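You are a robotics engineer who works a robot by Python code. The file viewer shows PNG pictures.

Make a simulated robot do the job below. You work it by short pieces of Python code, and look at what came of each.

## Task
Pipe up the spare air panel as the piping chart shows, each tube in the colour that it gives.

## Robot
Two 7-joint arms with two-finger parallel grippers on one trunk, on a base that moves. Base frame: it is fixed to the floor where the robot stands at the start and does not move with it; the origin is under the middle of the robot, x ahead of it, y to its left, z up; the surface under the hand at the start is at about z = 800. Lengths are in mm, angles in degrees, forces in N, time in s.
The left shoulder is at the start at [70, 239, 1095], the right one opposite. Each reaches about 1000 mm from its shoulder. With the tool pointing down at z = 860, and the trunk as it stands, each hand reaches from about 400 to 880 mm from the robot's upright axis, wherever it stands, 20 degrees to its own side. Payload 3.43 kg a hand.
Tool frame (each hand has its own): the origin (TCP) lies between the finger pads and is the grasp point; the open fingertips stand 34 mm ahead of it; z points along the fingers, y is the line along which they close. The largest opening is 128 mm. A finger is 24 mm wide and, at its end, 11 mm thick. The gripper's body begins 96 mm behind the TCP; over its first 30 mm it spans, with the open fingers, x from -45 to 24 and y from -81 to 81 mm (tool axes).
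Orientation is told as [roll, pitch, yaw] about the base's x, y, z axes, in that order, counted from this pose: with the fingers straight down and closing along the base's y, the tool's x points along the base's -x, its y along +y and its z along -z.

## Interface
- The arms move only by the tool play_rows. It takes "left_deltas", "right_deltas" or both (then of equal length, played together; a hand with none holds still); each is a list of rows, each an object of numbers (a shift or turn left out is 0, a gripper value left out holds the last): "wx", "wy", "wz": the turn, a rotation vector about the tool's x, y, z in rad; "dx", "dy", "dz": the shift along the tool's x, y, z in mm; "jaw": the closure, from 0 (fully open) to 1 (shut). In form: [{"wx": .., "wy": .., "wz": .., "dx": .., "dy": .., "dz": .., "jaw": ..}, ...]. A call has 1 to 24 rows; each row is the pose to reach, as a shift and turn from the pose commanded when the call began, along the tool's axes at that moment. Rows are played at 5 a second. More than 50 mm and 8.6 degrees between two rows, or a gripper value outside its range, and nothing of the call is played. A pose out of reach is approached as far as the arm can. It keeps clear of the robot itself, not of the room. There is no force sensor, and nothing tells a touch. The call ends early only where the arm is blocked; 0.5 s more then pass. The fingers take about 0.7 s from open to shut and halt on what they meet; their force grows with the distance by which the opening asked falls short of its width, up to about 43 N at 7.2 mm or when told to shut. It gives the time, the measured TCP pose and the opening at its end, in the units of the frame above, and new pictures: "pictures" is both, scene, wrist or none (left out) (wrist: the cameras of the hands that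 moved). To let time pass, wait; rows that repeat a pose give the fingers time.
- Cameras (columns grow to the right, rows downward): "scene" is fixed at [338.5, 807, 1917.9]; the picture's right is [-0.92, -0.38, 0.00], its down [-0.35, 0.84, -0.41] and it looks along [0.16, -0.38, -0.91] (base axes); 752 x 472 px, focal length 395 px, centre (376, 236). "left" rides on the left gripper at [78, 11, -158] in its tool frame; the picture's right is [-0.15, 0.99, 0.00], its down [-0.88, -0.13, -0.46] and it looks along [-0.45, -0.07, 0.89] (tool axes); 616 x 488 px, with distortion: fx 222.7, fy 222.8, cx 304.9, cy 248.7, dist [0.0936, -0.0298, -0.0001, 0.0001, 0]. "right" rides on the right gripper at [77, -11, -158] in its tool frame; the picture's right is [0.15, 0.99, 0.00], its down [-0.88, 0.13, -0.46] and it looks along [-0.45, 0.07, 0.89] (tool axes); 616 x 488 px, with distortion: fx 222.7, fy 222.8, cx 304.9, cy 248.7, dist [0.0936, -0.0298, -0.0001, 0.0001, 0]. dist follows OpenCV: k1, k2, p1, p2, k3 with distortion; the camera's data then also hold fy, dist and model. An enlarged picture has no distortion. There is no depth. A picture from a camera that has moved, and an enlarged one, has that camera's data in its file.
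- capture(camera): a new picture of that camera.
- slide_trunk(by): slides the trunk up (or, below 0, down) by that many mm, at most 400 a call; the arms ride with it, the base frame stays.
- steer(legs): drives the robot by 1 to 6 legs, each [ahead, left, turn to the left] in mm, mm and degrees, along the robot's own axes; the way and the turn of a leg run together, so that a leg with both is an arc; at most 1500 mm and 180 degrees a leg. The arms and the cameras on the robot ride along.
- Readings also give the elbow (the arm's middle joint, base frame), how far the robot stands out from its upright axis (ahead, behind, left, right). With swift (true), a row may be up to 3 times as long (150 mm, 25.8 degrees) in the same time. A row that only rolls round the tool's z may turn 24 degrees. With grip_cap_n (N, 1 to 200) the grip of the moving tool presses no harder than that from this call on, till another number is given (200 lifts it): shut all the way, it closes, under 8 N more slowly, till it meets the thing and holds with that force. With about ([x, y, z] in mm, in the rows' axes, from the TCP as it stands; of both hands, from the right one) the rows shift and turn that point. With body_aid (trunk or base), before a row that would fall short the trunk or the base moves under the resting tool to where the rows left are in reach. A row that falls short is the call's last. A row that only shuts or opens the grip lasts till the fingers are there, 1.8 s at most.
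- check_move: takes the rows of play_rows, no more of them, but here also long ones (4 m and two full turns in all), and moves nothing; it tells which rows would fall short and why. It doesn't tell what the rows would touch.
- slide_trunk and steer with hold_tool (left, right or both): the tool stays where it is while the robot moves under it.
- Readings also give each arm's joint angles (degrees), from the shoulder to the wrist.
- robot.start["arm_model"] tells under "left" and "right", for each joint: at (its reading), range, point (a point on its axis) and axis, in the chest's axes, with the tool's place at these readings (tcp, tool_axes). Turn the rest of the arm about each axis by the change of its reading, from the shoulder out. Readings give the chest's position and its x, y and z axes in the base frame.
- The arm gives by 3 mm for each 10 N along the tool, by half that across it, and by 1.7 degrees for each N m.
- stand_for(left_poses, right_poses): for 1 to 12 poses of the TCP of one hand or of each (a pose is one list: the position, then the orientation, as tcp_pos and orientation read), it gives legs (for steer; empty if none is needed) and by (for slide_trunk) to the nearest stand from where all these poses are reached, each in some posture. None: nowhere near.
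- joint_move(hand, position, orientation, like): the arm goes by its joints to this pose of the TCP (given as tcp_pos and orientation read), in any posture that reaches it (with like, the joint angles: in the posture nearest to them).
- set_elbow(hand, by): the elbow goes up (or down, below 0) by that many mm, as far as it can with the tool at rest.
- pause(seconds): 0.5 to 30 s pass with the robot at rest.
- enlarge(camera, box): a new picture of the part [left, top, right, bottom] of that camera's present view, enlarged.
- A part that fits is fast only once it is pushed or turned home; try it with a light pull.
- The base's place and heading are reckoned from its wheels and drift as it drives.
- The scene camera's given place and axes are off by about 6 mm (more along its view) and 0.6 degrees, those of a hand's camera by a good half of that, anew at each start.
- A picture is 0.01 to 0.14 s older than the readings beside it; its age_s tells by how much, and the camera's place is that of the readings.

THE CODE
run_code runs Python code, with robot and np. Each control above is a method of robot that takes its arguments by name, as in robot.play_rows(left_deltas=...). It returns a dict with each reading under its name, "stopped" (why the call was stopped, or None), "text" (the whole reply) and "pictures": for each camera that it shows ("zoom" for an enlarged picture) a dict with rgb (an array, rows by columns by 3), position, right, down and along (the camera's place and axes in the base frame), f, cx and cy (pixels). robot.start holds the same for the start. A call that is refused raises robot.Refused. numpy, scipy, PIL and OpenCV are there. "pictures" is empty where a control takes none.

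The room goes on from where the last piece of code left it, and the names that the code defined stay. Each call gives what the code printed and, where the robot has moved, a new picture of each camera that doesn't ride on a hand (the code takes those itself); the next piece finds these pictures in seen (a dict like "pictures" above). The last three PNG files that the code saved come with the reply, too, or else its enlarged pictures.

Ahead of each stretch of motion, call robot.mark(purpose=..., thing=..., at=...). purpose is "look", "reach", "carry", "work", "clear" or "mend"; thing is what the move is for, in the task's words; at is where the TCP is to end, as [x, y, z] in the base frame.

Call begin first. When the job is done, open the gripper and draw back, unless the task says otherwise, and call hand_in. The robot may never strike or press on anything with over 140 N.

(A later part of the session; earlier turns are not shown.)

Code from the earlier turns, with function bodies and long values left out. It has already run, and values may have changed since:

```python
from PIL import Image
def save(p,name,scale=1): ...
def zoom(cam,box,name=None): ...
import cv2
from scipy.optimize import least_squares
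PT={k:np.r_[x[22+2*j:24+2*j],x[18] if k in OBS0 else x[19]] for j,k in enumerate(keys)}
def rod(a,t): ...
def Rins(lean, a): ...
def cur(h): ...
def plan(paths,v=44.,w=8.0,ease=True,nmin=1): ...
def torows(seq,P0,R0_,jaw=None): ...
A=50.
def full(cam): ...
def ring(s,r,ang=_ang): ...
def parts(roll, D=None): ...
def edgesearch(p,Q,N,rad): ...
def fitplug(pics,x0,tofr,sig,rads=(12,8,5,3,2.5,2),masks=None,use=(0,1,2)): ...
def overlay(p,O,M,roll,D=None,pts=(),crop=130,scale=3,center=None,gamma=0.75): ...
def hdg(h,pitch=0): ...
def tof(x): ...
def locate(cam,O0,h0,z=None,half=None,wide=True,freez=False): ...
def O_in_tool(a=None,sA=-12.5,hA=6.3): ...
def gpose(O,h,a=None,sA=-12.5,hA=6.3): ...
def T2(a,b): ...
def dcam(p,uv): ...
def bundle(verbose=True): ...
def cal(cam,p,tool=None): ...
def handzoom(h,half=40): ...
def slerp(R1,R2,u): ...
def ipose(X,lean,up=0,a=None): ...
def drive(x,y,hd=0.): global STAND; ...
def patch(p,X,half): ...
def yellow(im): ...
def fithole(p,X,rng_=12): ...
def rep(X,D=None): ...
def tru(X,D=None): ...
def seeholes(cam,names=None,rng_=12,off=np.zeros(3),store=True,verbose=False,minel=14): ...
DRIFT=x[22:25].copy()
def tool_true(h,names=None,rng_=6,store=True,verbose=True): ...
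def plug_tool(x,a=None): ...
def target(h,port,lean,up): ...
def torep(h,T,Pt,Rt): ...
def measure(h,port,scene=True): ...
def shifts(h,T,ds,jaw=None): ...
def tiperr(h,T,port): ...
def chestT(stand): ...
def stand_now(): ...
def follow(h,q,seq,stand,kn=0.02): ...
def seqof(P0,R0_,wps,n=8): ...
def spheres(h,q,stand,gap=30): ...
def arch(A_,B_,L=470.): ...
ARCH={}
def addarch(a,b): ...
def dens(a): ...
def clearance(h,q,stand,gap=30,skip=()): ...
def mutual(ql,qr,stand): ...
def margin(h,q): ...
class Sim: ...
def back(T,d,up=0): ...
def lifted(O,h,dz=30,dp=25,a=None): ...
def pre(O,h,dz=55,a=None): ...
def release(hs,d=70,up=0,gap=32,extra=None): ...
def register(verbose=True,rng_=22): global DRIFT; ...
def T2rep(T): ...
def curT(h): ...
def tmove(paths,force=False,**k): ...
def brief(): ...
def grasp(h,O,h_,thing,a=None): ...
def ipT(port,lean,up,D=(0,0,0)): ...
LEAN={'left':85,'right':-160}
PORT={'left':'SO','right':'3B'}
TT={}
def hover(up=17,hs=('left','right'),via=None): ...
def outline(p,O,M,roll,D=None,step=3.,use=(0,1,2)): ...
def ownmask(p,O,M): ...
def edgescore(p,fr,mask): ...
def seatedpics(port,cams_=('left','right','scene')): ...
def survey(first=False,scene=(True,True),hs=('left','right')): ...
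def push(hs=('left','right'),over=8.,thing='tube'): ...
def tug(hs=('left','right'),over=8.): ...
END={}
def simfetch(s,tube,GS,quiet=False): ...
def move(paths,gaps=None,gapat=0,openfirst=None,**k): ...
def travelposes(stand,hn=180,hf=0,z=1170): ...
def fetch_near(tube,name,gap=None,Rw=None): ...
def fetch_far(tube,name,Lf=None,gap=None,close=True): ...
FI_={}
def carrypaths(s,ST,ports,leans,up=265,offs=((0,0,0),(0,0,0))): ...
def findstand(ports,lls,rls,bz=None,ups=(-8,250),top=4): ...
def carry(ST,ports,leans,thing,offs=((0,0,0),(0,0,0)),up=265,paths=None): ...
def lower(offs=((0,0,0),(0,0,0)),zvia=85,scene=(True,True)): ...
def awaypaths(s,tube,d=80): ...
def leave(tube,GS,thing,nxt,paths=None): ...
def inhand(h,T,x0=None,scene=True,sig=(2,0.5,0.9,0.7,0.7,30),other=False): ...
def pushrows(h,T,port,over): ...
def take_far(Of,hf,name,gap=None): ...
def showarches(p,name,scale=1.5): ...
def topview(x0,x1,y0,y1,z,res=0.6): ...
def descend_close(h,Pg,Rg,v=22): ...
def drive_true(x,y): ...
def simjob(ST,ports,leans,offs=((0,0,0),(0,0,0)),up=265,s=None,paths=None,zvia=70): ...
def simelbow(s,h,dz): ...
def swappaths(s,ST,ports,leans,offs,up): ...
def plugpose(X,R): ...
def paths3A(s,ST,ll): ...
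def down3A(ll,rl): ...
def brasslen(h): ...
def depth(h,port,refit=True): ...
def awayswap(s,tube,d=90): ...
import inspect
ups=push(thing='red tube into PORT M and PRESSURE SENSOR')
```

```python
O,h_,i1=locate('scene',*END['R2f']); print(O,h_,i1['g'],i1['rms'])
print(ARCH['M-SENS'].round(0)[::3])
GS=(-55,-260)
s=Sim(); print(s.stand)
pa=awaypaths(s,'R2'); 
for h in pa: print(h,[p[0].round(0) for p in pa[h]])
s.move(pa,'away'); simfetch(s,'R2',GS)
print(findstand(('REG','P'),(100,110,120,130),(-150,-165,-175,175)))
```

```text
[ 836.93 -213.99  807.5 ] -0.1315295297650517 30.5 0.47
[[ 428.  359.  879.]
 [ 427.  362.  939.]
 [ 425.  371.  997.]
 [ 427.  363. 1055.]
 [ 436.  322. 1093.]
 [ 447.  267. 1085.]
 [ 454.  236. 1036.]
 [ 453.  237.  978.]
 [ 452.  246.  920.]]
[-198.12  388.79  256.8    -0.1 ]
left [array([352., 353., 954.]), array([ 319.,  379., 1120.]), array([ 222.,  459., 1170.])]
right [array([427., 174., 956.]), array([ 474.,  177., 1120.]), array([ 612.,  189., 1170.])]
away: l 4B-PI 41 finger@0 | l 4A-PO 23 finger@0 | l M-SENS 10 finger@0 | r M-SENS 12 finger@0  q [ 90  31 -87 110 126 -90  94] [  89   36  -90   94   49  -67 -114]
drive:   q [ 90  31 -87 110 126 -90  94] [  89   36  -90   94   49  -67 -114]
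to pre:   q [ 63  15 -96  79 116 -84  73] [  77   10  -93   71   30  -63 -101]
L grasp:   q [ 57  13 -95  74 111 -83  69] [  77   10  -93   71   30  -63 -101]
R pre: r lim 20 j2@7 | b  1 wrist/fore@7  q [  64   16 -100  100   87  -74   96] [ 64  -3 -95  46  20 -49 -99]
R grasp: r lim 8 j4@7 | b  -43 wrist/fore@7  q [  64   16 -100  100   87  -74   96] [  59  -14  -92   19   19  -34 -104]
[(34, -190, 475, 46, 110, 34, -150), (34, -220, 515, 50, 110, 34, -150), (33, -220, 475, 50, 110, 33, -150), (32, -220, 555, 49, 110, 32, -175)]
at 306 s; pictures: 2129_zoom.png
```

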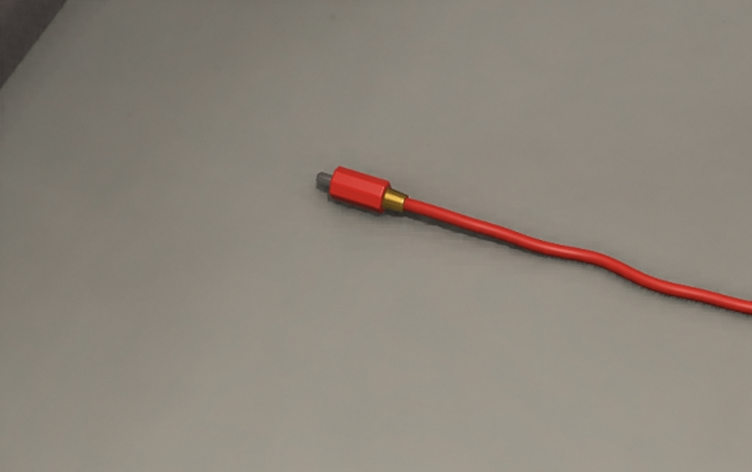

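```python
import copy
print([m for m in dir(Sim) if not m.startswith('__')])
On,hn=END['R2n']; Of,hf=END['R2f']
for GS in [(-55,-320),(-55,-200),(-45,-140),(-45,-80),(-20,-120),(-20,-40)]:
    s=Sim(); s.move(awaypaths(s,'R2'),'away',quiet=True); print(GS); simfetch(s,'R2',GS)
```

```text
['copy', 'go', 'move', 'report']
(-55, -320)
drive:   q [ 90  31 -87 110 126 -90  94] [  89   36  -90   94   49  -67 -114]
to pre:   q [ 63  22 -97  84 116 -85  71] [  77    2  -94   63   30  -63 -101]
L grasp:   q [ 57  20 -96  78 111 -84  67] [  77    2  -94   63   30  -63 -101]
R pre: r lim 9 j2@7 | b  -11 wrist/fore@7  q [  64   24 -100  105   87  -74   94] [  64  -14  -95   30   22  -45 -102]
R grasp: r table 10 body@7 | r lim -9 j4@7 | b  -50 wrist/fore@4 | r SHORT -79 @7  q [  64   24 -100  105   87  -74   94] [  55  -23 -119    2   53  -21 -115]
(-55, -200)
drive:   q [ 90  31 -87 110 126 -90  94] [  89   36  -90   94   49  -67 -114]
to pre:   q [ 62   7 -96  73 116 -84  74] [  76   17  -93   76   30  -61 -102]
L grasp:   q [ 57   5 -95  67 111 -84  70] [  76   17  -93   76   30  -61 -102]
R pre: b  3 wrist/fore@7  q [  64    8 -100   93   88  -74   98] [ 64   5 -94  55  19 -50 -98]
R grasp: b  -23 wrist/fore@7  q [  64    8 -100   93   88  -74   98] [  60   -1  -92   38   16  -40 -100]
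(-45, -140)
drive:   q [ 90  31 -87 110 126 -90  94] [  89   36  -90   94   49  -67 -114]
to pre:   q [ 61   0 -95  67 116 -83  76] [  76   25  -93   83   29  -60 -103]
L grasp:   q [ 56  -2 -94  60 110 -84  72] [  76   25  -93   83   29  -60 -103]
R pre: b  5 wrist/fore@7  q [  63    1 -100   87   89  -74  100] [ 64  14 -93  64  17 -51 -98]
R grasp: b  -14 wrist/fore@7  q [  63    1 -100   87   89  -74  100] [ 59   9 -92  51  14 -42 -99]
(-45, -80)
drive:   q [ 90  31 -87 110 126 -90  94] [  89   36  -90   94   49  -67 -114]
to pre: l lim 14 j2@7  q [ 61  -9 -95  56 116 -85  74] [  76   31  -92   85   30  -56 -106]
L grasp: l lim 11 j2@7  q [ 55 -12 -93  48 110 -85  69] [  76   31  -92   85   30  -56 -106]
R pre: l lim 12 j2@0 | b  -1 wrist/fore@7  q [ 62  -8 -99  78  89 -75  98] [  64   20  -93   68   17  -48 -100]
R grasp: l lim 15 j2@0 | b  -20 wrist/fore@7  q [ 62  -8 -99  78  89 -75  98] [  59   15  -91   56   14  -40 -100]
(-20, -120)
drive:   q [ 90  31 -87 110 126 -90  94] [  89   36  -90   94   49  -67 -114]
to pre:   q [ 61  -2 -96  69 115 -81  79] [  76   29  -93   89   28  -62 -101]
L grasp: l lim 19 j2@7  q [ 54  -4 -95  63 109 -82  75] [  76   29  -93   89   28  -62 -101]
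R pre: b  14 wrist/fore@7  q [  62   -2 -100   88   87  -74  103] [ 63  18 -94  72  15 -54 -96]
R grasp: b  2 wrist/fore@7  q [  62   -2 -100   88   87  -74  103] [ 59  14 -92  61  11 -46 -96]
(-20, -40)
drive:   q [ 90  31 -87 110 126 -90  94] [  89   36  -90   94   49  -67 -114]
to pre: l lim 9 j2@7  q [ 60 -14 -95  54 115 -83  76] [  75   37  -92   91   29  -56 -106]
L grasp: l lim 6 j2@7  q [ 53 -17 -93  45 109 -84  71] [  75   37  -92   91   29  -56 -106]
R pre: l lim 8 j2@0 | b  3 wrist/fore@7  q [ 61 -13 -99  74  88 -75 100] [ 62  27 -92  76  15 -50 -98]
R grasp: l lim 10 j2@0 | b  -12 wrist/fore@7  q [ 61 -13 -99  74  88 -75 100] [ 58  23 -91  65  12 -42 -98]
at 306 s; pictures: none, as the robot has not moved
```

```python
def LfR2(dy=60,dz=45,dp=38,dx=6,dh=-6):
    P,R=lifted(On,hn,dz,dp); F=On-31*hdg(hn)+[0,0,dz]; Q=rod([0,0,1],np.radians(dh))
    return F+Q@(P-F)+[dx,dy,0],Q@R
def simf(GS,Lf,quiet=False):
    s=Sim(); s.move(awaypaths(s,'R2'),'away',quiet=True); s.go(*GS,quiet=True); Rw=pre(Of,hf,200); Rw=(Rw[0]+[0,-50,0],Rw[1])
    s.move({'left':[pre(On,hn)],'right':[Rw]},'to pre',quiet=quiet); s.move({'left':[gpose(On,hn)]},'L grasp',quiet=quiet)
    s.move({'left':[Lf],'right':[pre(Of,hf)]},'R pre',quiet=quiet); s.move({'right':[gpose(Of,hf)]},'R grasp',quiet=quiet); return s
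for GS in [(-45,-180),(-35,-140)]:
    for a in [(0,45,38,6,0),(40,45,38,6,0),(60,45,38,6,-6),(60,35,30,3,0)]:
        print(GS,a,LfR2(*a)[0].round(0)); simf(GS,LfR2(*a))
```

```text
(-45, -180) (0, 45, 38, 6, 0) [ 333. -287.  872.]
to pre:   q [ 62   5 -96  73 115 -83  76] [  76   20  -93   80   29  -62 -102]
L grasp:   q [ 56   3 -95  66 111 -83  72] [  76   20  -93   80   29  -62 -102]
R pre: b  30 wrist/fore@5  q [  67    4 -104  101   76  -75  114] [ 64   9 -94  61  18 -52 -97]
R grasp: b  8 wrist/fore@7  q [  67    4 -104  101   76  -75  114] [ 60   4 -92  46  14 -43 -99]
(-45, -180) (40, 45, 38, 6, 0) [ 333. -247.  872.]
to pre:   q [ 62   5 -96  73 115 -83  76] [  76   20  -93   80   29  -62 -102]
L grasp:   q [ 56   3 -95  66 111 -83  72] [  76   20  -93   80   29  -62 -102]
R pre: b  45 wrist/fore@4  q [  67    9 -104  106   75  -75  113] [ 64   9 -94  61  18 -52 -97]
R grasp: b  40 wrist/fore@7  q [  67    9 -104  106   75  -75  113] [ 60   4 -92  46  14 -43 -99]
(-45, -180) (60, 45, 38, 6, -6) [ 333. -225.  872.]
to pre:   q [ 62   5 -96  73 115 -83  76] [  76   20  -93   80   29  -62 -102]
L grasp:   q [ 56   3 -95  66 111 -83  72] [  76   20  -93   80   29  -62 -102]
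R pre:   q [  68   11 -105  108   75  -76  107] [ 64   9 -94  61  18 -52 -97]
R grasp:   q [  68   11 -105  108   75  -76  107] [ 60   4 -92  46  14 -43 -99]
(-45, -180) (60, 35, 30, 3, 0) [ 333. -226.  864.]
to pre:   q [ 62   5 -96  73 115 -83  76] [  76   20  -93   80   29  -62 -102]
L grasp:   q [ 56   3 -95  66 111 -83  72] [  76   20  -93   80   29  -62 -102]
R pre: b  45 wrist/fore@5  q [  65   13 -102  103   82  -74  104] [ 64   9 -94  61  18 -52 -97]
R grasp: b  42 wrist/fore@7  q [  65   13 -102  103   82  -74  104] [ 60   4 -92  46  14 -43 -99]
(-35, -140) (0, 45, 38, 6, 0) [ 333. -287.  872.]
to pre:   q [ 61   0 -96  69 115 -82  77] [  76   25  -93   85   29  -61 -102]
L grasp:   q [ 55  -2 -94  63 110 -83  73] [  76   25  -93   85   29  -61 -102]
R pre: b  31 wrist/fore@5  q [  67   -1 -104   97   77  -75  115] [ 64  15 -94  67  16 -52 -97]
R grasp: b  16 wrist/fore@7  q [  67   -1 -104   97   77  -75  115] [ 59  10 -92  54  13 -44 -98]
(-35, -140) (40, 45, 38, 6, 0) [ 333. -247.  872.]
to pre:   q [ 61   0 -96  69 115 -82  77] [  76   25  -93   85   29  -61 -102]
L grasp:   q [ 55  -2 -94  63 110 -83  73] [  76   25  -93   85   29  -61 -102]
R pre: b  45 wrist/fore@4  q [  67    4 -104  102   75  -75  115] [ 64  15 -94  67  16 -52 -97]
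R grasp:   q [  67    4 -104  102   75  -75  115] [ 59  10 -92  54  13 -44 -98]
(-35, -140) (60, 45, 38, 6, -6) [ 333. -225.  872.]
to pre:   q [ 61   0 -96  69 115 -82  77] [  76   25  -93   85   29  -61 -102]
L grasp:   q [ 55  -2 -94  63 110 -83  73] [  76   25  -93   85   29  -61 -102]
R pre:   q [  68    6 -105  104   75  -76  109] [ 64  15 -94  67  16 -52 -97]
R grasp:   q [  68    6 -105  104   75  -76  109] [ 59  10 -92  54  13 -44 -98]
(-35, -140) (60, 35, 30, 3, 0) [ 333. -226.  864.]
to pre:   q [ 61   0 -96  69 115 -82  77] [  76   25  -93   85   29  -61 -102]
L grasp:   q [ 55  -2 -94  63 110 -83  73] [  76   25  -93   85   29  -61 -102]
R pre:   q [  65    8 -102  100   82  -73  106] [ 64  15 -94  67  16 -52 -97]
R grasp:   q [  65    8 -102  100   82  -73  106] [ 59  10 -92  54  13 -44 -98]
at 306 s; pictures: none, as the robot has not moved
```

```python
print({k:PT[k].round(0) for k in ('P','REG','1A','1B','2A','SO','SI')})
GS=(-45,-180); Lf=LfR2(48,40,34,5,0)
s0=simf(GS,Lf)
def pathsR2(s,ST,ll,rl,up=265,rh=-140,ra=15):
    D=np.r_[np.array(ST)-s.stand[:2],0]; b=np.r_[s.stand[:2],0]
    Lc=ipT('REG',ll,up,D-np.array([-20,30,0])); Rc=plugpose(PT['P']+[-40,0,up]-D,Rins(rh,A+ra))
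    Lm=(b+[500,90,1040],Rins(155,A+25)); Rm=(b+[730,-70,1080],Rins(-70,A+28))
    L1=(s.T['left'][0]+[30,20,60],s.T['left'][1]); R1=(s.T['right'][0]+[-25,0,85],s.T['right'][1])
    return {'left':[L1,Lm,Lc],'right':[R1,Rm,Rc]}
for ST,ll,rl in [((-200,520),110,-170),((-220,555),110,-175),((-200,500),115,-160),((-180,540),110,-170)]:
    print('---',ST,ll,rl); s=s0.copy(); pa=pathsR2(s,ST,ll,rl)
    print([ (l[0].round(0),r[0].round(0)) for l,r in zip(pa['left'],pa['right'])])
    simjob(ST,('REG','P'),(ll,rl),offs=((0,10,0),(-10,10,0)),s=s,paths=pa)
```

```text
{'P': array([442., 603., 864.]), 'REG': array([473., 707., 864.]), '1A': array([414., 550., 864.]), '1B': array([462., 547., 864.]), '2A': array([411., 505., 864.]), 'SO': array([559., 622., 864.]), 'SI': array([653., 616., 864.])}
to pre:   q [ 62   5 -96  73 115 -83  76] [  76   20  -93   80   29  -62 -102]
L grasp:   q [ 56   3 -95  66 111 -83  72] [  76   20  -93   80   29  -62 -102]
R pre: b  44 wrist/fore@4  q [  66   11 -103  104   78  -74  109] [ 64   9 -94  61  18 -52 -97]
R grasp: b  40 wrist/fore@7  q [  66   11 -103  104   78  -74  109] [ 60   4 -92  46  14 -43 -99]
--- (-200, 520) 110 -170
[(array([ 363., -218.,  928.]), array([ 781., -214.,  917.])), (array([ 455.,  -90., 1040.]), array([ 685., -250., 1080.])), (array([ 600.,   60., 1160.]), array([ 545., -107., 1166.]))]
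carry: l lim 16 j4@16 | r lim 17 j6@15 | b  44 wrist/fore@0  q [ 87  59 -87 101 110 -56 -34] [ 75  12 -67 107  62 -97  46]
drive: l 3B-SO 45 finger@9 | l 1A-KO 37 finger@9 | l 4A-PO 38 finger@7 | r 4A-PO 42 finger@10 | r M-SENS 38 finger@7 | r lim 18 j6@0  q [ 87  59 -87 101 110 -56 -34] [ 75  12 -67 107  62 -97  46]
down: r 1B-KI 28 finger@23 | r 1A-KO 8 finger@18 | r 2A-FO 36 body@23  q [ 58  47 -82  84 101 -42 -49] [ 56   9 -90  96  17 -80  82]
--- (-220, 555) 110 -175
[(array([ 363., -218.,  928.]), array([ 781., -214.,  917.])), (array([ 455.,  -90., 1040.]), array([ 685., -250., 1080.])), (array([ 620.,   25., 1160.]), array([ 565., -142., 1166.]))]
carry: l lim 17 j4@16 | r lim 17 j6@15 | b  44 wrist/fore@0  q [ 87  54 -86  98 108 -56 -31] [ 75  16 -65 107  63 -95  41]
drive: l 1A-KO 39 finger@9 | l 4B-PI 43 finger@7 | l 4A-PO 43 finger@7 | r 4A-PO 41 finger@10 | r M-SENS 41 finger@8 | r lim 20 j6@0  q [ 87  54 -86  98 108 -56 -31] [ 75  16 -65 107  63 -95  41]
down: r 1B-KI 30 finger@23 | r 1A-KO 12 finger@18  q [ 59  42 -82  81  99 -42 -47] [ 56  12 -88  95  17 -81  83]
--- (-200, 500) 115 -160
[(array([ 363., -218.,  928.]), array([ 781., -214.,  917.])), (array([ 455.,  -90., 1040.]), array([ 685., -250., 1080.])), (array([ 598.,   79., 1160.]), array([ 545.,  -87., 1166.]))]
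carry: l lim 16 j4@16 | r lim 17 j6@15 | b  44 wrist/fore@0  q [ 88  61 -88 103 107 -54 -29] [ 76   9 -67 105  62 -96  46]
drive: l 3B-SO 45 finger@9 | l 1A-KO 36 finger@9 | l 4A-PO 39 finger@7 | r 4A-PO 43 finger@10 | r M-SENS 37 finger@7 | r lim 19 j6@0  q [ 88  61 -88 103 107 -54 -29] [ 76   9 -67 105  62 -96  46]
down: r 1B-KI 25 finger@23 | r 1A-KO 0 finger@18 | r 2A-FO 18 body@23 | r 3A-SI 39 body@23  q [ 59  49 -84  86  98 -38 -43] [ 55  11 -88  96  18 -73  71]
--- (-180, 540) 110 -170
[(array([ 363., -218.,  928.]), array([ 781., -214.,  917.])), (array([ 455.,  -90., 1040.]), array([ 685., -250., 1080.])), (array([ 580.,   40., 1160.]), array([ 525., -127., 1166.]))]
carry: l lim 16 j4@16 | r lim 17 j6@15 | b  44 wrist/fore@0  q [ 88  59 -88 106 107 -54 -29] [ 75  15 -67 113  63 -97  48]
drive: l 3B-SO 44 finger@9 | l 1A-KO 39 finger@9 | l 4A-PO 38 finger@7 | r 4A-PO 43 finger@10 | r M-SENS 38 finger@7 | r lim 18 j6@0  q [ 88  59 -88 106 107 -54 -29] [ 75  15 -67 113  63 -97  48]
down: r 1B-KI 28 finger@23 | r 1A-KO 8 finger@18 | r 2A-FO 36 body@23 | r lim 20 j6@0  q [ 59  48 -85  89  96 -39 -43] [ 56  12 -92 101  16 -82  84]
at 306 s; pictures: none, as the robot has not moved
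```

```python
leave('R2',GS,'red tube in PORT M and PRESSURE SENSOR','red tube')
```

```text
drive:   q [ 95  30 -93 111 128 -86  92] [  88   37  -88   95   48  -68 -114]
too few fittings 0
l [ 377 -101 1172] gap 32.4 q [ 95  30 -93 111 128 -86  92] elbow [ 389  254 1381]
r [ 766 -369 1174] gap 32.5 q [  88   37  -88   95   48  -68 -114] elbow [ 366 -646 1341]
at 315 s; pictures: scene, s.png
```

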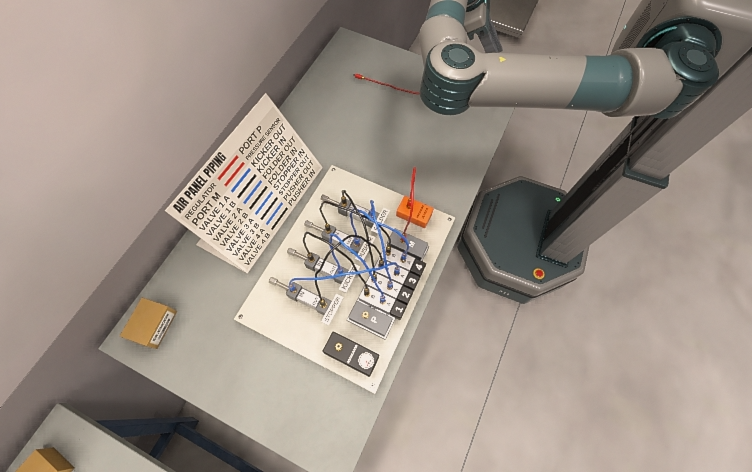

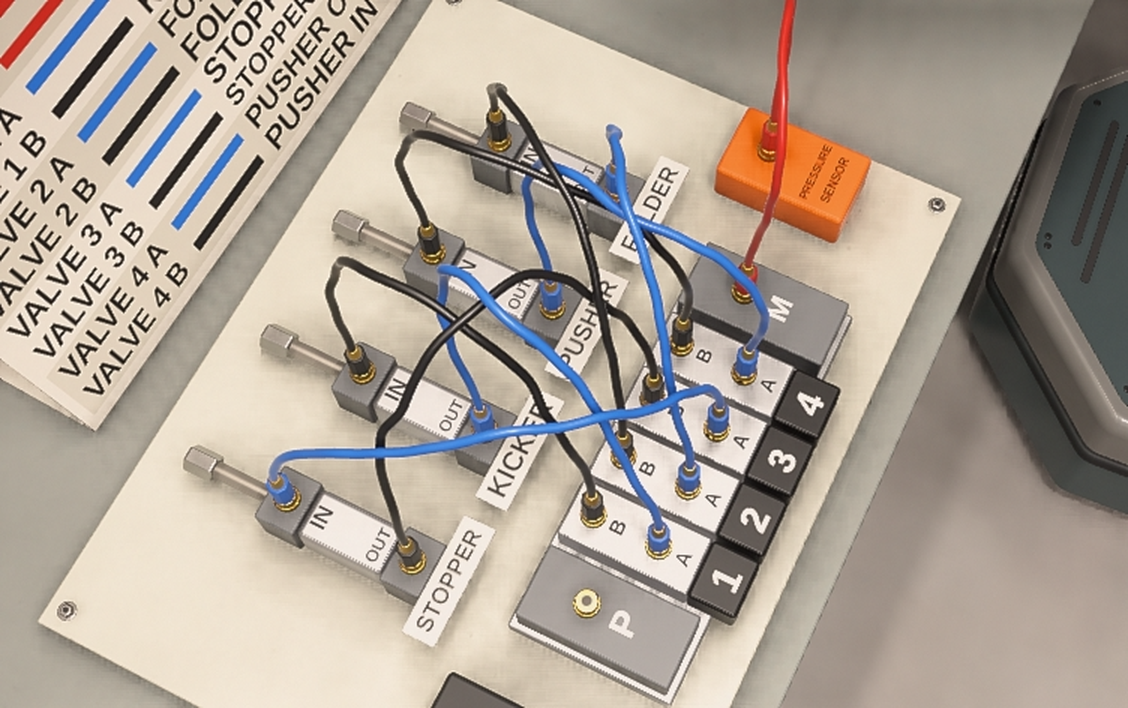

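```python
ims=[]
for cam,k in (('left','R2n'),('right','R2f')):
    O0,h0=END[k]
    O,h_,i1=locate(cam,rep(O0),h0-DRIFT[2],half=24); print(k,tru(O),tru(O)-O0,round(h_,1),i1['g'],i1['rms']); ims.append(cv2.resize(i1['im'],(480,480)))
Image.fromarray(np.hstack(ims)).save('o.png')
Image.fromarray(np.hstack([full('left')['rgb'],full('right')['rgb']])).save('lr.png')
print(DRIFT)
```

```text
R2n [ 307.5  -283.87  807.5 ] [-4.21  6.6  -0.  ] 191.4 27.4 0.38
R2f [ 834.4  -210.14  807.5 ] [-2.5   3.72 -0.  ] 1.1 29.9 0.32
[19.53  6.81  0.16]
at 315 s; pictures: o.png, lr.png
```

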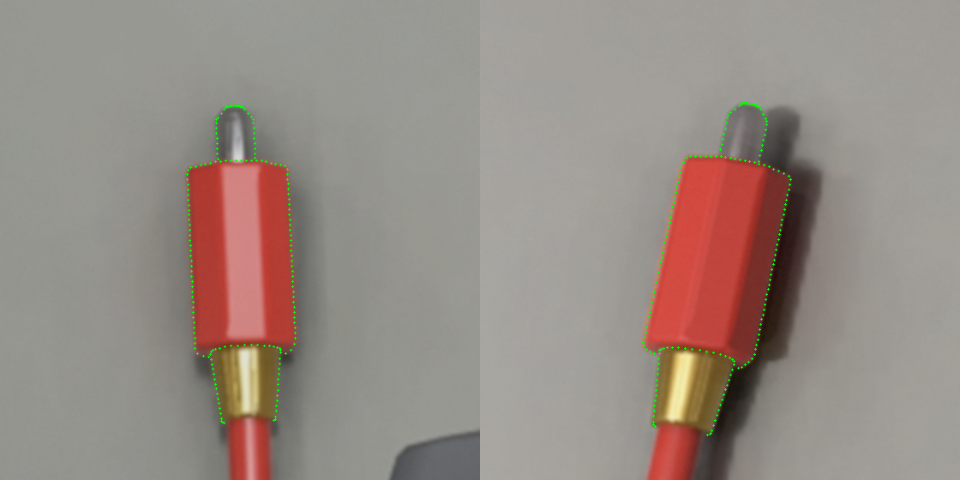

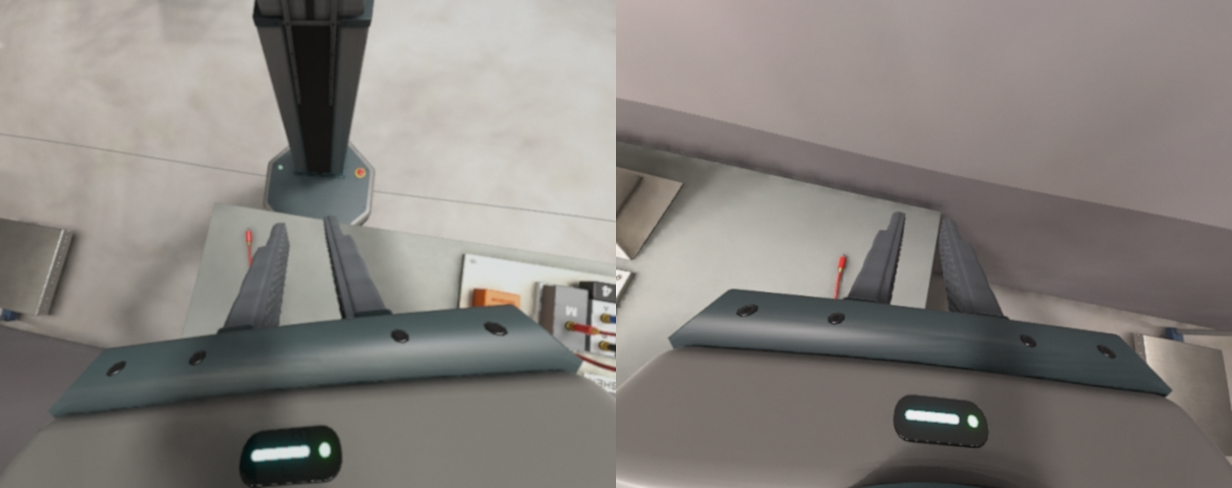

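```python
X=rep(END['R2f'][0])+[-2.5,3.7,0]; print(tru(X)-END['R2f'][0])
DRIFT=DRIFT+np.array([2.7,-4.0,0]); print(tru(X)-END['R2f'][0])
END['R2n']=(np.array([310.2,-287.9,807.5]),191.6)
fetch_near('R2','red tube'); brief()
Image.fromarray(np.hstack([cv2.resize(FI_[k],(int(FI_[k].shape[1]*400/FI_[k].shape[0]),400)) for k in('l','lg')])).save('o.png')
```

```text
[-2.51  3.69  0.  ]
[ 0.19 -0.31  0.  ]
near [ 287.1  -291.78  807.5 ] 191.1 25.1 0.55 vs map [ 1.08 -1.66  0.  ]
left gap 13.0 off [-0.36  0.26 -2.25]
l [ 341 -283  831] gap 13.0 q [  61    0 -104   65  118  -79   68] elbow [ 374   34 1131]
r [ 793 -265 1032] gap 32.5 q [  76   22  -92   83   28  -63 -102] elbow [ 400 -547 1243]
at 319 s; pictures: scene, o.png
```

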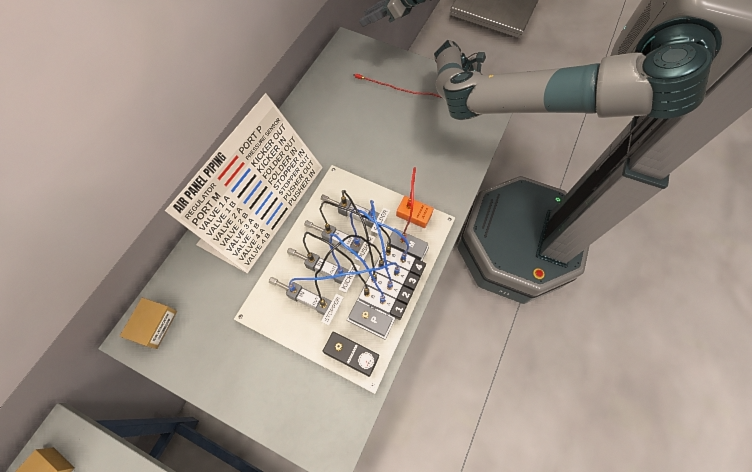

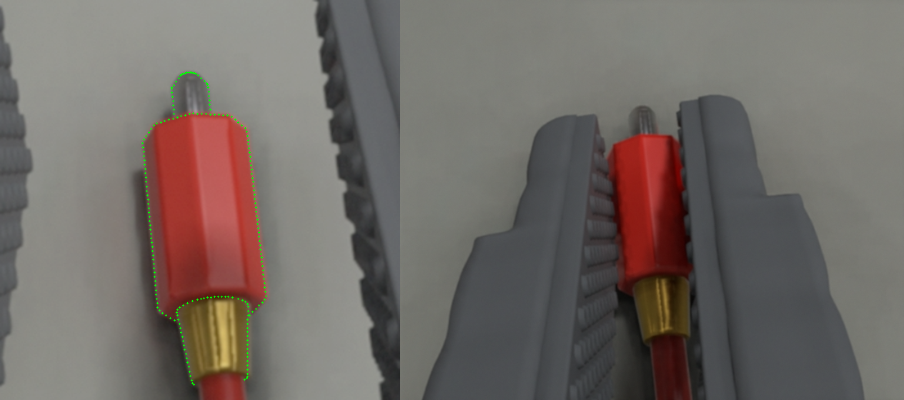

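```python
On,hn=END['R2n']; Lf=LfR2(46,40,34,3,0)
s=Sim(); s.move({'left':[Lf],'right':[pre(Of,hf)]},'R pre'); w=s.move({'right':[gpose(Of,hf)]},'R grasp')
fetch_far('R2','red tube',Lf=Lf); brief()
```

```text
R pre: b  41 wrist/fore@4  q [  71    8 -109  103   82  -69  108] [ 63  10 -93  62  17 -52 -97]
R grasp: b  40 wrist/fore@7  q [  71    8 -109  103   82  -69  108] [ 59   5 -92  48  13 -43 -98]
far [ 811.75 -218.53  807.5 ] 1.6 23.6 0.42 vs map [-1.19 -0.99  0.  ]
right gap 13.0 off [-0.33 -1.3   0.73]
l [ 331 -240  871] gap 12.9 q [  78    5 -117  104   86  -61  110] elbow [ 417   74 1242]
r [ 805 -217  833] gap 13.0 q [ 61   8 -95  52  14 -44 -96] elbow [ 378 -438 1136]
at 324 s; pictures: scene, o.png
```

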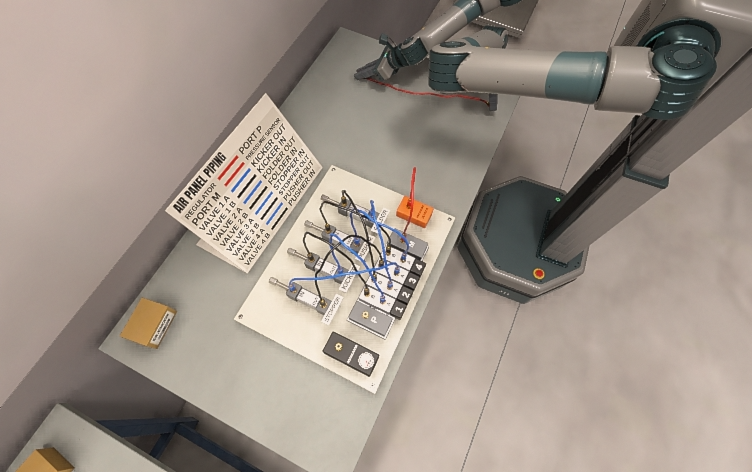

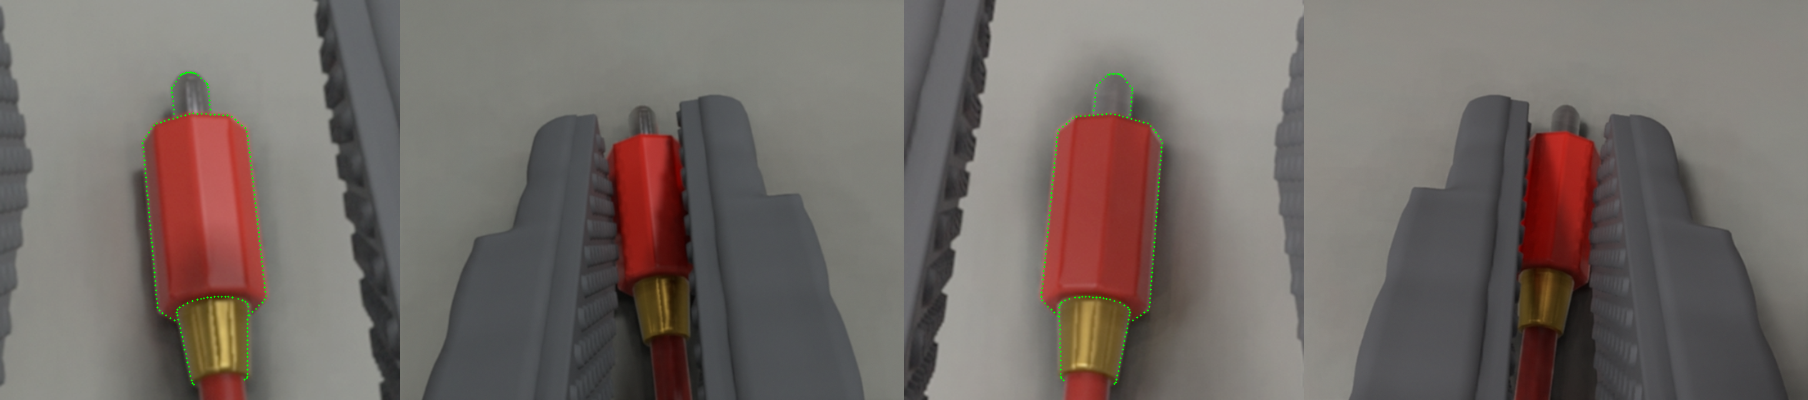

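```python
for ST,ll,rl,offs in [((-215,550),110,-178,((0,10,0),(-10,15,0))),((-215,560),108,175,((0,10,0),(-10,10,0))),((-220,570),110,178,((0,10,0),(-10,15,0)))]:
    print('---',ST,ll,rl); s=Sim(); pa=pathsR2(s,ST,ll,rl,up=270)
    print([ round(np.linalg.norm(l[0]-r[0])) for l,r in zip(pa['left'],pa['right'])])
    simjob(ST,('REG','P'),(ll,rl),offs=offs,s=s,paths=pa)
s=Sim(); pa=pathsR2(s,(-215,555),110,-178,up=270)
pr={h:[T2rep(T) for T in w] for h,w in pa.items()}; pl=plan(pr); n=len(pl['left']); ii=np.unique(np.round(np.linspace(0,n-1,min(n,24))).astype(int))
print(n,robot.check_move(**{h+'_deltas':torows([q[i] for i in ii],*cur(h)) for h,q in pl.items()})['text'][:600])
```

```text
--- (-215, 550) 110 -178
[419, 283, 176]
carry: l lim 17 j4@16 | r lim 19 j6@15  q [ 90  54 -91  99 110 -54 -32] [ 76  16 -67 108  65 -94  43]
drive: l 1A-KO 43 finger@9  q [ 90  54 -91  99 110 -54 -32] [ 76  16 -67 108  65 -94  43]
down: r 1B-KI 31 finger@23 | r 1A-KO 15 finger@18  q [ 60  42 -84  81 100 -41 -47] [ 57  10 -91  95  17 -83  88]
--- (-215, 560) 108 175
[419, 283, 176]
carry: l lim 17 j4@16 | r lim 19 j6@15  q [ 90  53 -90  98 111 -55 -34] [ 76  18 -67 109  65 -94  43]
drive: l 1A-KO 44 finger@9  q [ 90  53 -90  98 111 -55 -34] [ 76  18 -67 109  65 -94  43]
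down: r 1B-KI 34 finger@23 | r 1A-KO 20 finger@18  q [ 60  41 -83  80 101 -42 -49] [ 58   9 -93  93  19 -87  95]
--- (-220, 570) 110 178
[419, 283, 176]
carry: l lim 17 j4@15 | r lim 19 j6@15  q [ 90  52 -91  99 109 -53 -30] [ 76  19 -66 109  65 -94  42]
drive:   q [ 90  52 -91  99 109 -53 -30] [ 76  19 -66 109  65 -94  42]
down: r 1B-KI 33 finger@23 | r 1A-KO 18 finger@18  q [ 61  40 -84  80  98 -41 -45] [ 57  11 -91  95  18 -85  91]
23 every row is in reach
at 324 s; pictures: scene
```

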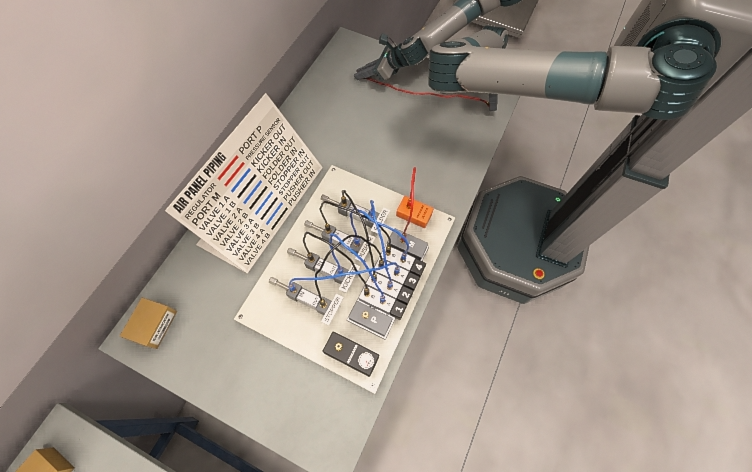

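```python
def register(verbose=True,rng_=22):
    global DRIFT
    rows=[]
    for h in('left','right'):
        o=seeholes(h,rng_=rng_,store=False,minel=20)
        rows+=[(X,PT[k],1.0) for k,(X,p) in o.items()]; print(h,{k:(tru(X)-PT[k]).round(1) for k,(X,p) in o.items()})
    if len(rows)<2: print('too few fittings',len(rows)); return False
    f=lambda D:np.r_[np.concatenate([(tru(X,D)-Y)[:2] for X,Y,w in rows])/1.0,(D[2]-DRIFT[2])/0.2]
    s=least_squares(f,DRIFT,loss='cauchy'); DRIFT=s.x
    print('drift',DRIFT,len(rows),'fittings, median err',round(np.median(np.abs(s.fun)),2)); return True
ST=(-215,555); OFFS=((0,10,0),(-10,15,0))
carry(ST,('REG','P'),(110,-178),'red tube to REGULATOR and PORT P',offs=OFFS,paths=pathsR2(Sim(),ST,110,-178,up=270))
```

```text
drive: r lim 14 j6@0  q [ 102   53 -106  101  116  -46  -33] [  71   15  -60  110   61 -101   41]
left {'P': array([ 1.5, -4.4,  0. ]), 'REG': array([ 2.5, -6.4,  0. ])}
right {'P': array([-0.3, -8.4,  0. ]), 'REG': array([ 0.1, -8.4,  0. ])}
drift [21.56 10.82  0.16] 4 fittings, median err 0.81
l [ 445  753 1163] gap 12.9 q [ 102   53 -106  101  116  -46  -33] elbow [ 111 1101 1395]
r [ 389  586 1168] gap 13.0 q [  71   15  -60  110   61 -101   41] elbow [ 236  215 1224]
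left 2 holes; corr [-1.7  -0.34  1.45 -0.23  0.04  0.2 ] rms 0.006
left in hand [-0.29  0.1  -1.28 -0.67  0.14 20.68] rms 0.39
    REG tip err [-21.64  24.4 ] face up 269.93 tilt [0.11 0.86]
right 2 holes; corr [ 0.47 -1.    1.1   0.05 -0.04  0.38] rms 0.005
right in hand [ 0.63 -0.07 -0.44 -0.14  0.06 21.07] rms 0.35
    P tip err [-42.64  -9.47] face up 268.15 tilt [-11.34  -9.37]
at 335 s; pictures: scene, o.png, s.png, lr.png
```

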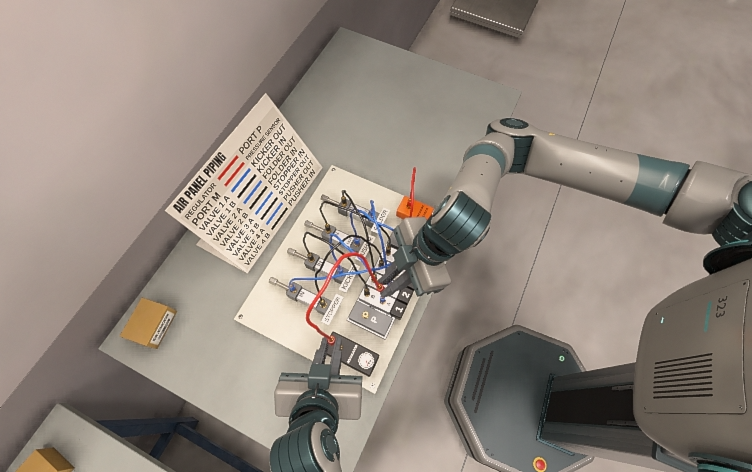

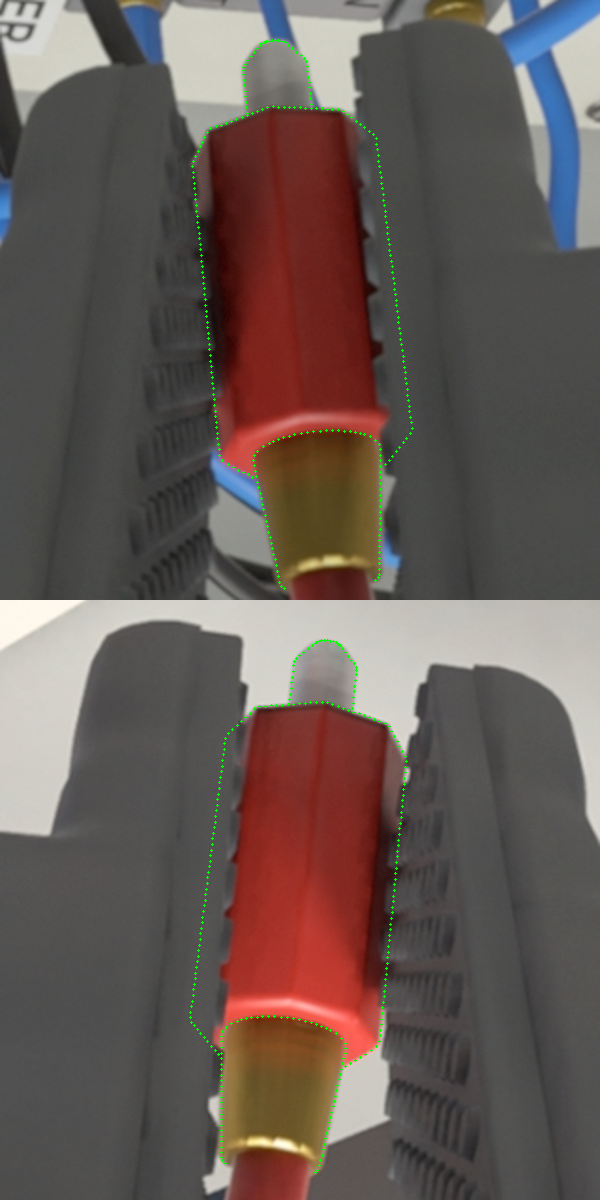

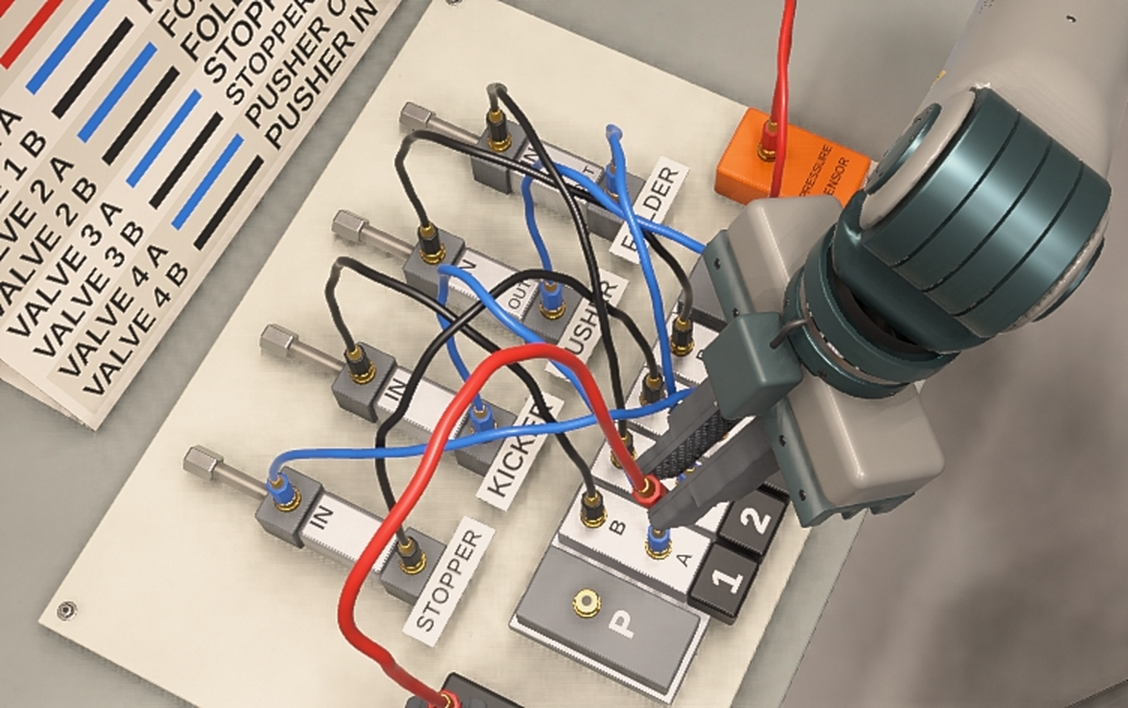

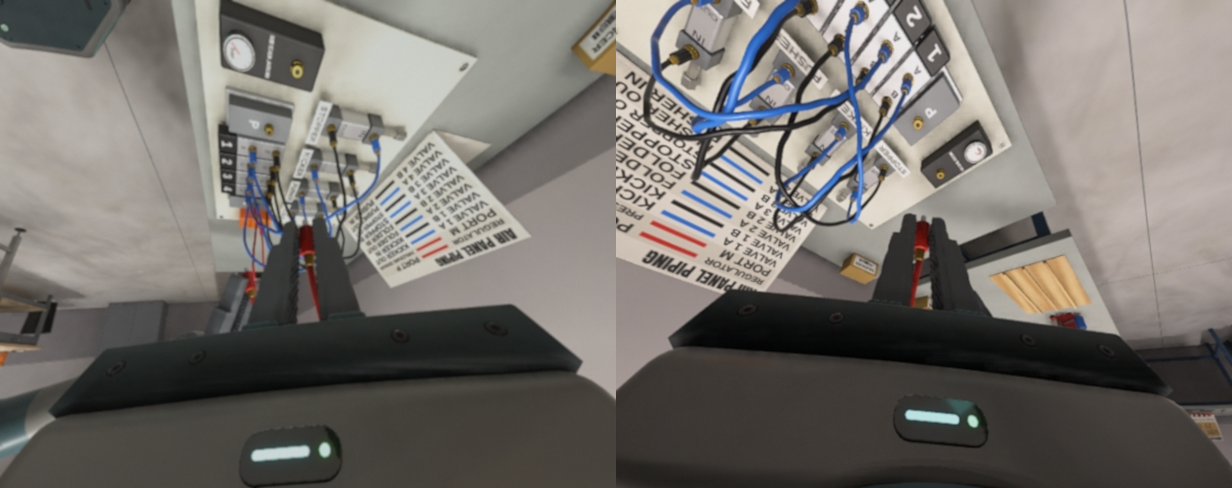

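```python
def viaR2(z1=160,o1=(-30,25,0),rl1=-165,z2=70,o2=(-8,12,0)):
    via={}
    via['left']=[(lambda T:(T[0]+[-8,20,0],T[1]))(target('left','REG',110,z1)),(lambda T:(T[0]+[0,8,0],T[1]))(target('left','REG',110,z2))]
    via['right']=[(lambda T:(T[0]+o1,T[1]))(target('right','P',rl1,z1)),(lambda T:(T[0]+o2,T[1]))(target('right','P',LEAN['right'],z2))]
    return via
via=viaR2()
s=Sim(); s.move({h:via[h]+[target(h,PORT[h],LEAN[h],17),target(h,PORT[h],LEAN[h],0)] for h in ('left','right')},'down')
paths={h:[torep(h,TT[h],*T) for T in via[h]+[target(h,PORT[h],LEAN[h],17)]] for h in ('left','right')}
pl=plan(paths); print(len(pl['left']),robot.check_move(**{h+'_deltas':torows(q[:24],*cur(h)) for h,q in pl.items()})['text'][:500])
```

```text
down: r 1B-KI 31 finger@27 | r 1A-KO 15 finger@26 | r lim 17 j6@0  q [ 61  43 -85  81 102 -40 -48] [ 57  10 -91  95  17 -83  88]
8 every row is in reach
at 335 s; pictures: scene
```

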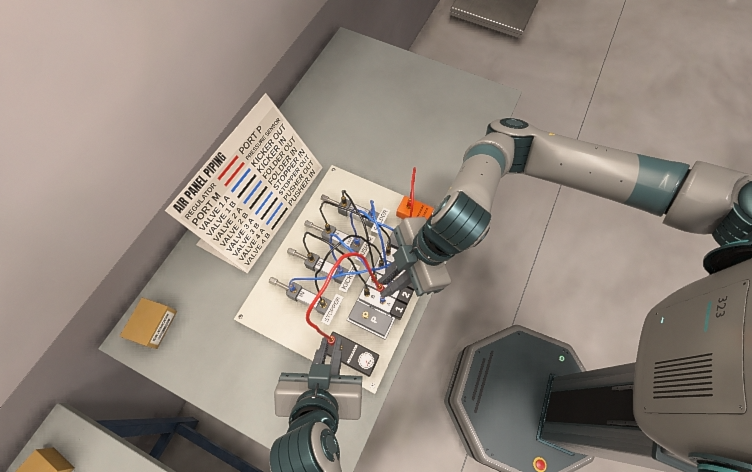

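```python
hover(via=via); brief()
Image.fromarray(survey()).save('o.png'); save(zoom('scene',[260,220,470,400]),'s.png',1.5)
```

```text
l [465 731 913] gap 12.9 q [  75   43 -106   84  115  -30  -51] elbow [ 152 1048 1252]
r [418 604 914] gap 13.0 q [ 48  10 -77  98  10 -89  76] elbow [ 161  259 1068]
left 2 holes; corr [-0.14 -3.05  0.42 -0.08  0.02  0.27] rms 0.003
left own only [-0.62  0.18 -1.74 -0.38  0.14] scene score 26.1
left in hand [-0.27  0.15 -1.21 -0.97  0.16 19.9 ] rms 0.33
    REG tip err [ 0.16 -0.83] face up 18.53 tilt [0.03 0.24]
right 2 holes; corr [-0.2  -1.46 -0.65 -0.11  0.03  0.11] rms 0.003
right own only [ 0.36 -0.06 -0.97  0.07 -0.02] scene score 26.3
right in hand [ 1.55  0.04  1.13 -0.9   0.05 19.45] rms 0.48
    P tip err [ 0.9 -0.1] face up 16.77 tilt [-0.81 -0.46]
at 338 s; pictures: scene, o.png, s.png
```

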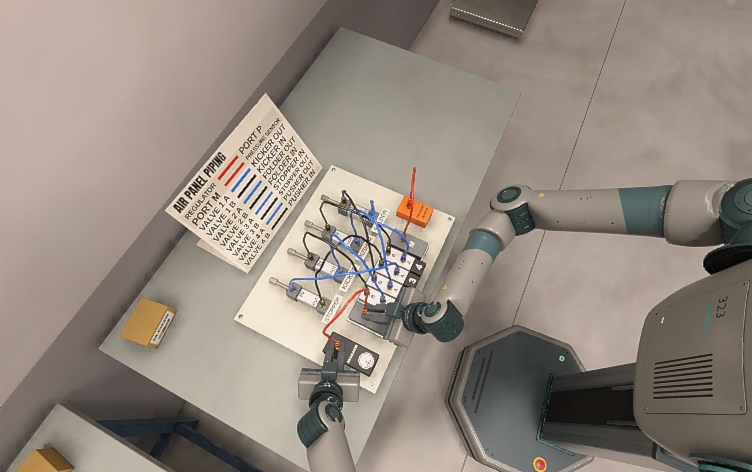

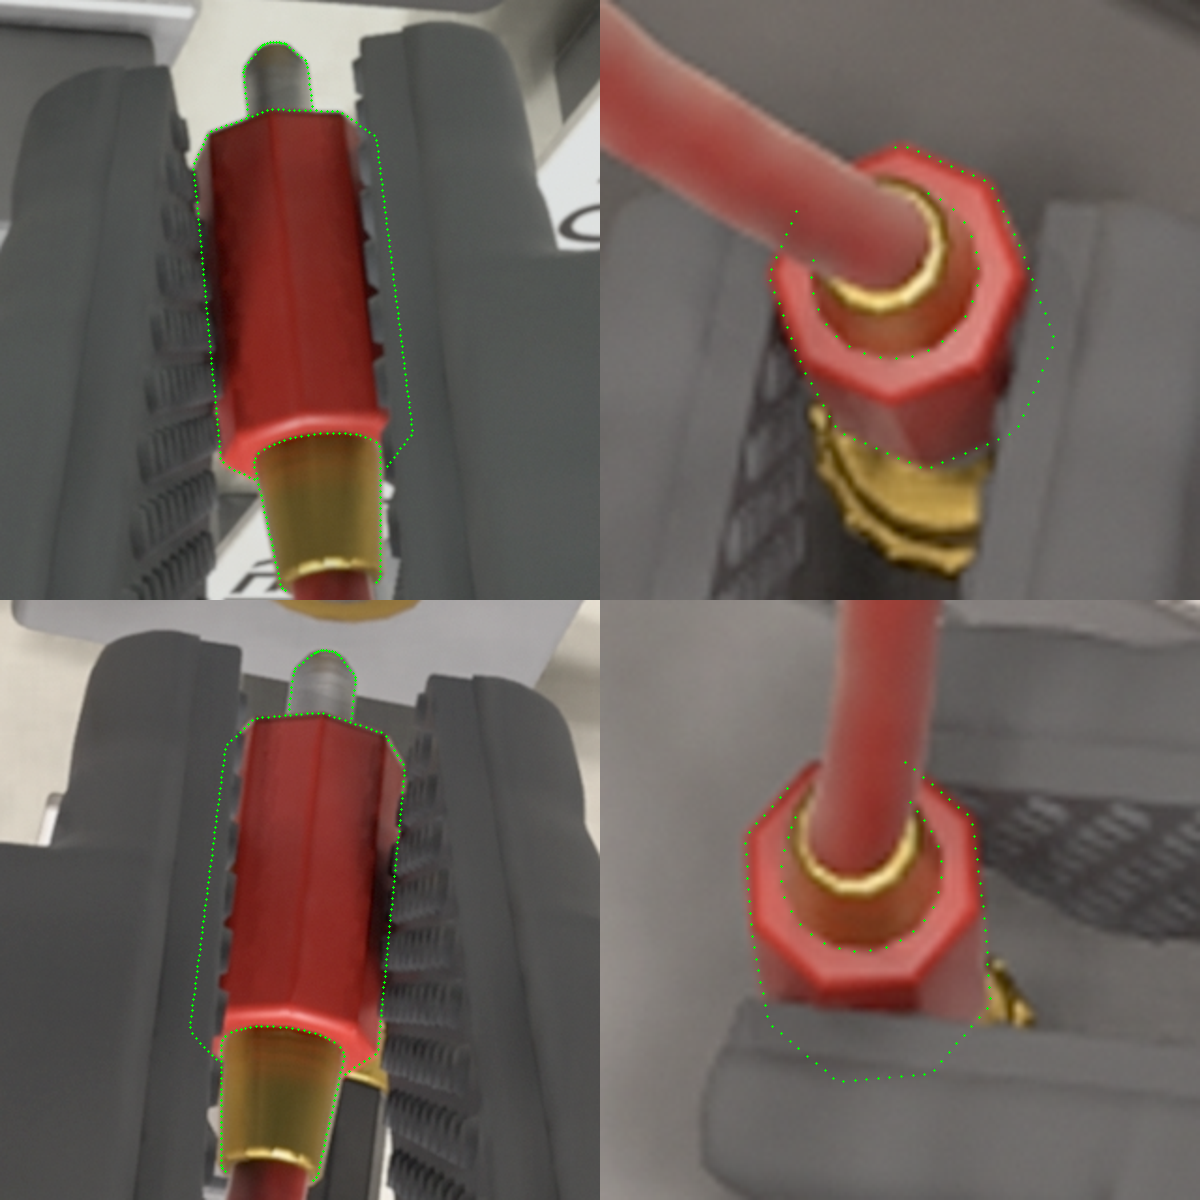

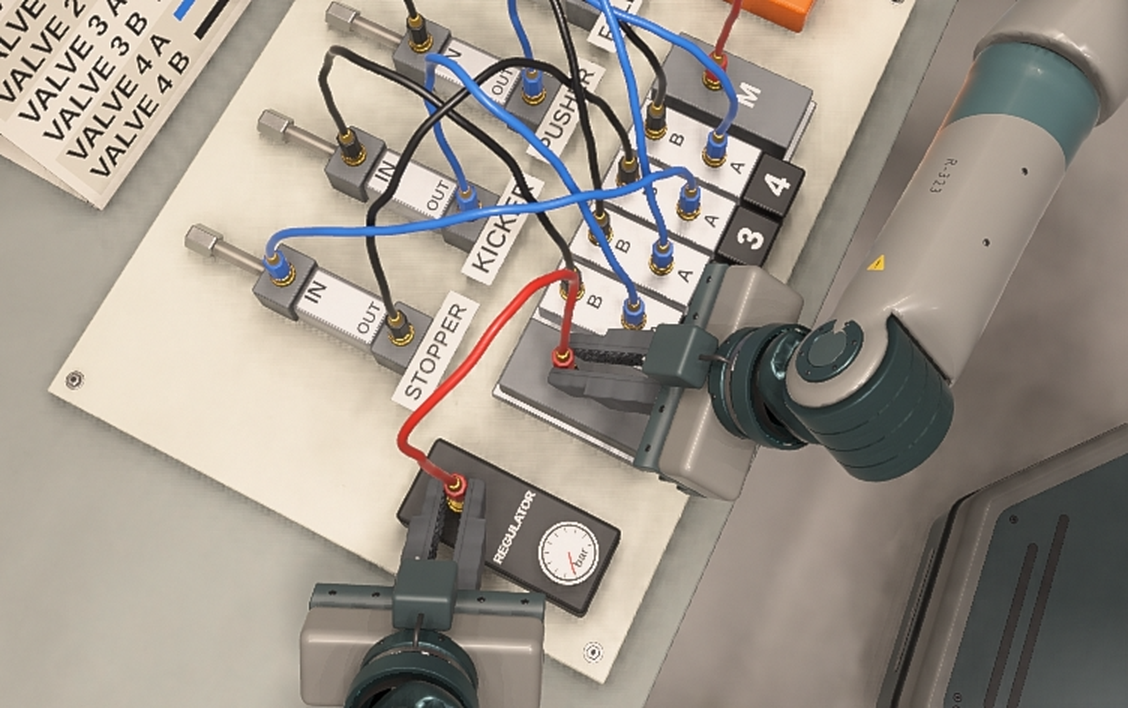

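```python
ups=push(thing='red tube into REGULATOR and PORT P'); print(ups); brief()
```

```text
no holes
left REG 0 holes xy [0.7  3.12] face up -1.27 slid -0.1 brass (np.float64(21.0), np.float64(99.5))
no holes
right P 0 holes xy [1.31 2.19] face up -0.05 slid 0.01 brass (np.float64(22.0), np.float64(97.5))
{'left': np.float64(-0.09090909090909091), 'right': np.float64(-0.6363636363636364)}
l [466 733 893] gap 13.0 q [  71   42 -103   81  117  -30  -55] elbow [ 152 1045 1231]
r [416 605 896] gap 13.0 q [ 47  10 -78  96   7 -86  77] elbow [ 151  265 1056]
at 339 s; pictures: scene, hz.png
```

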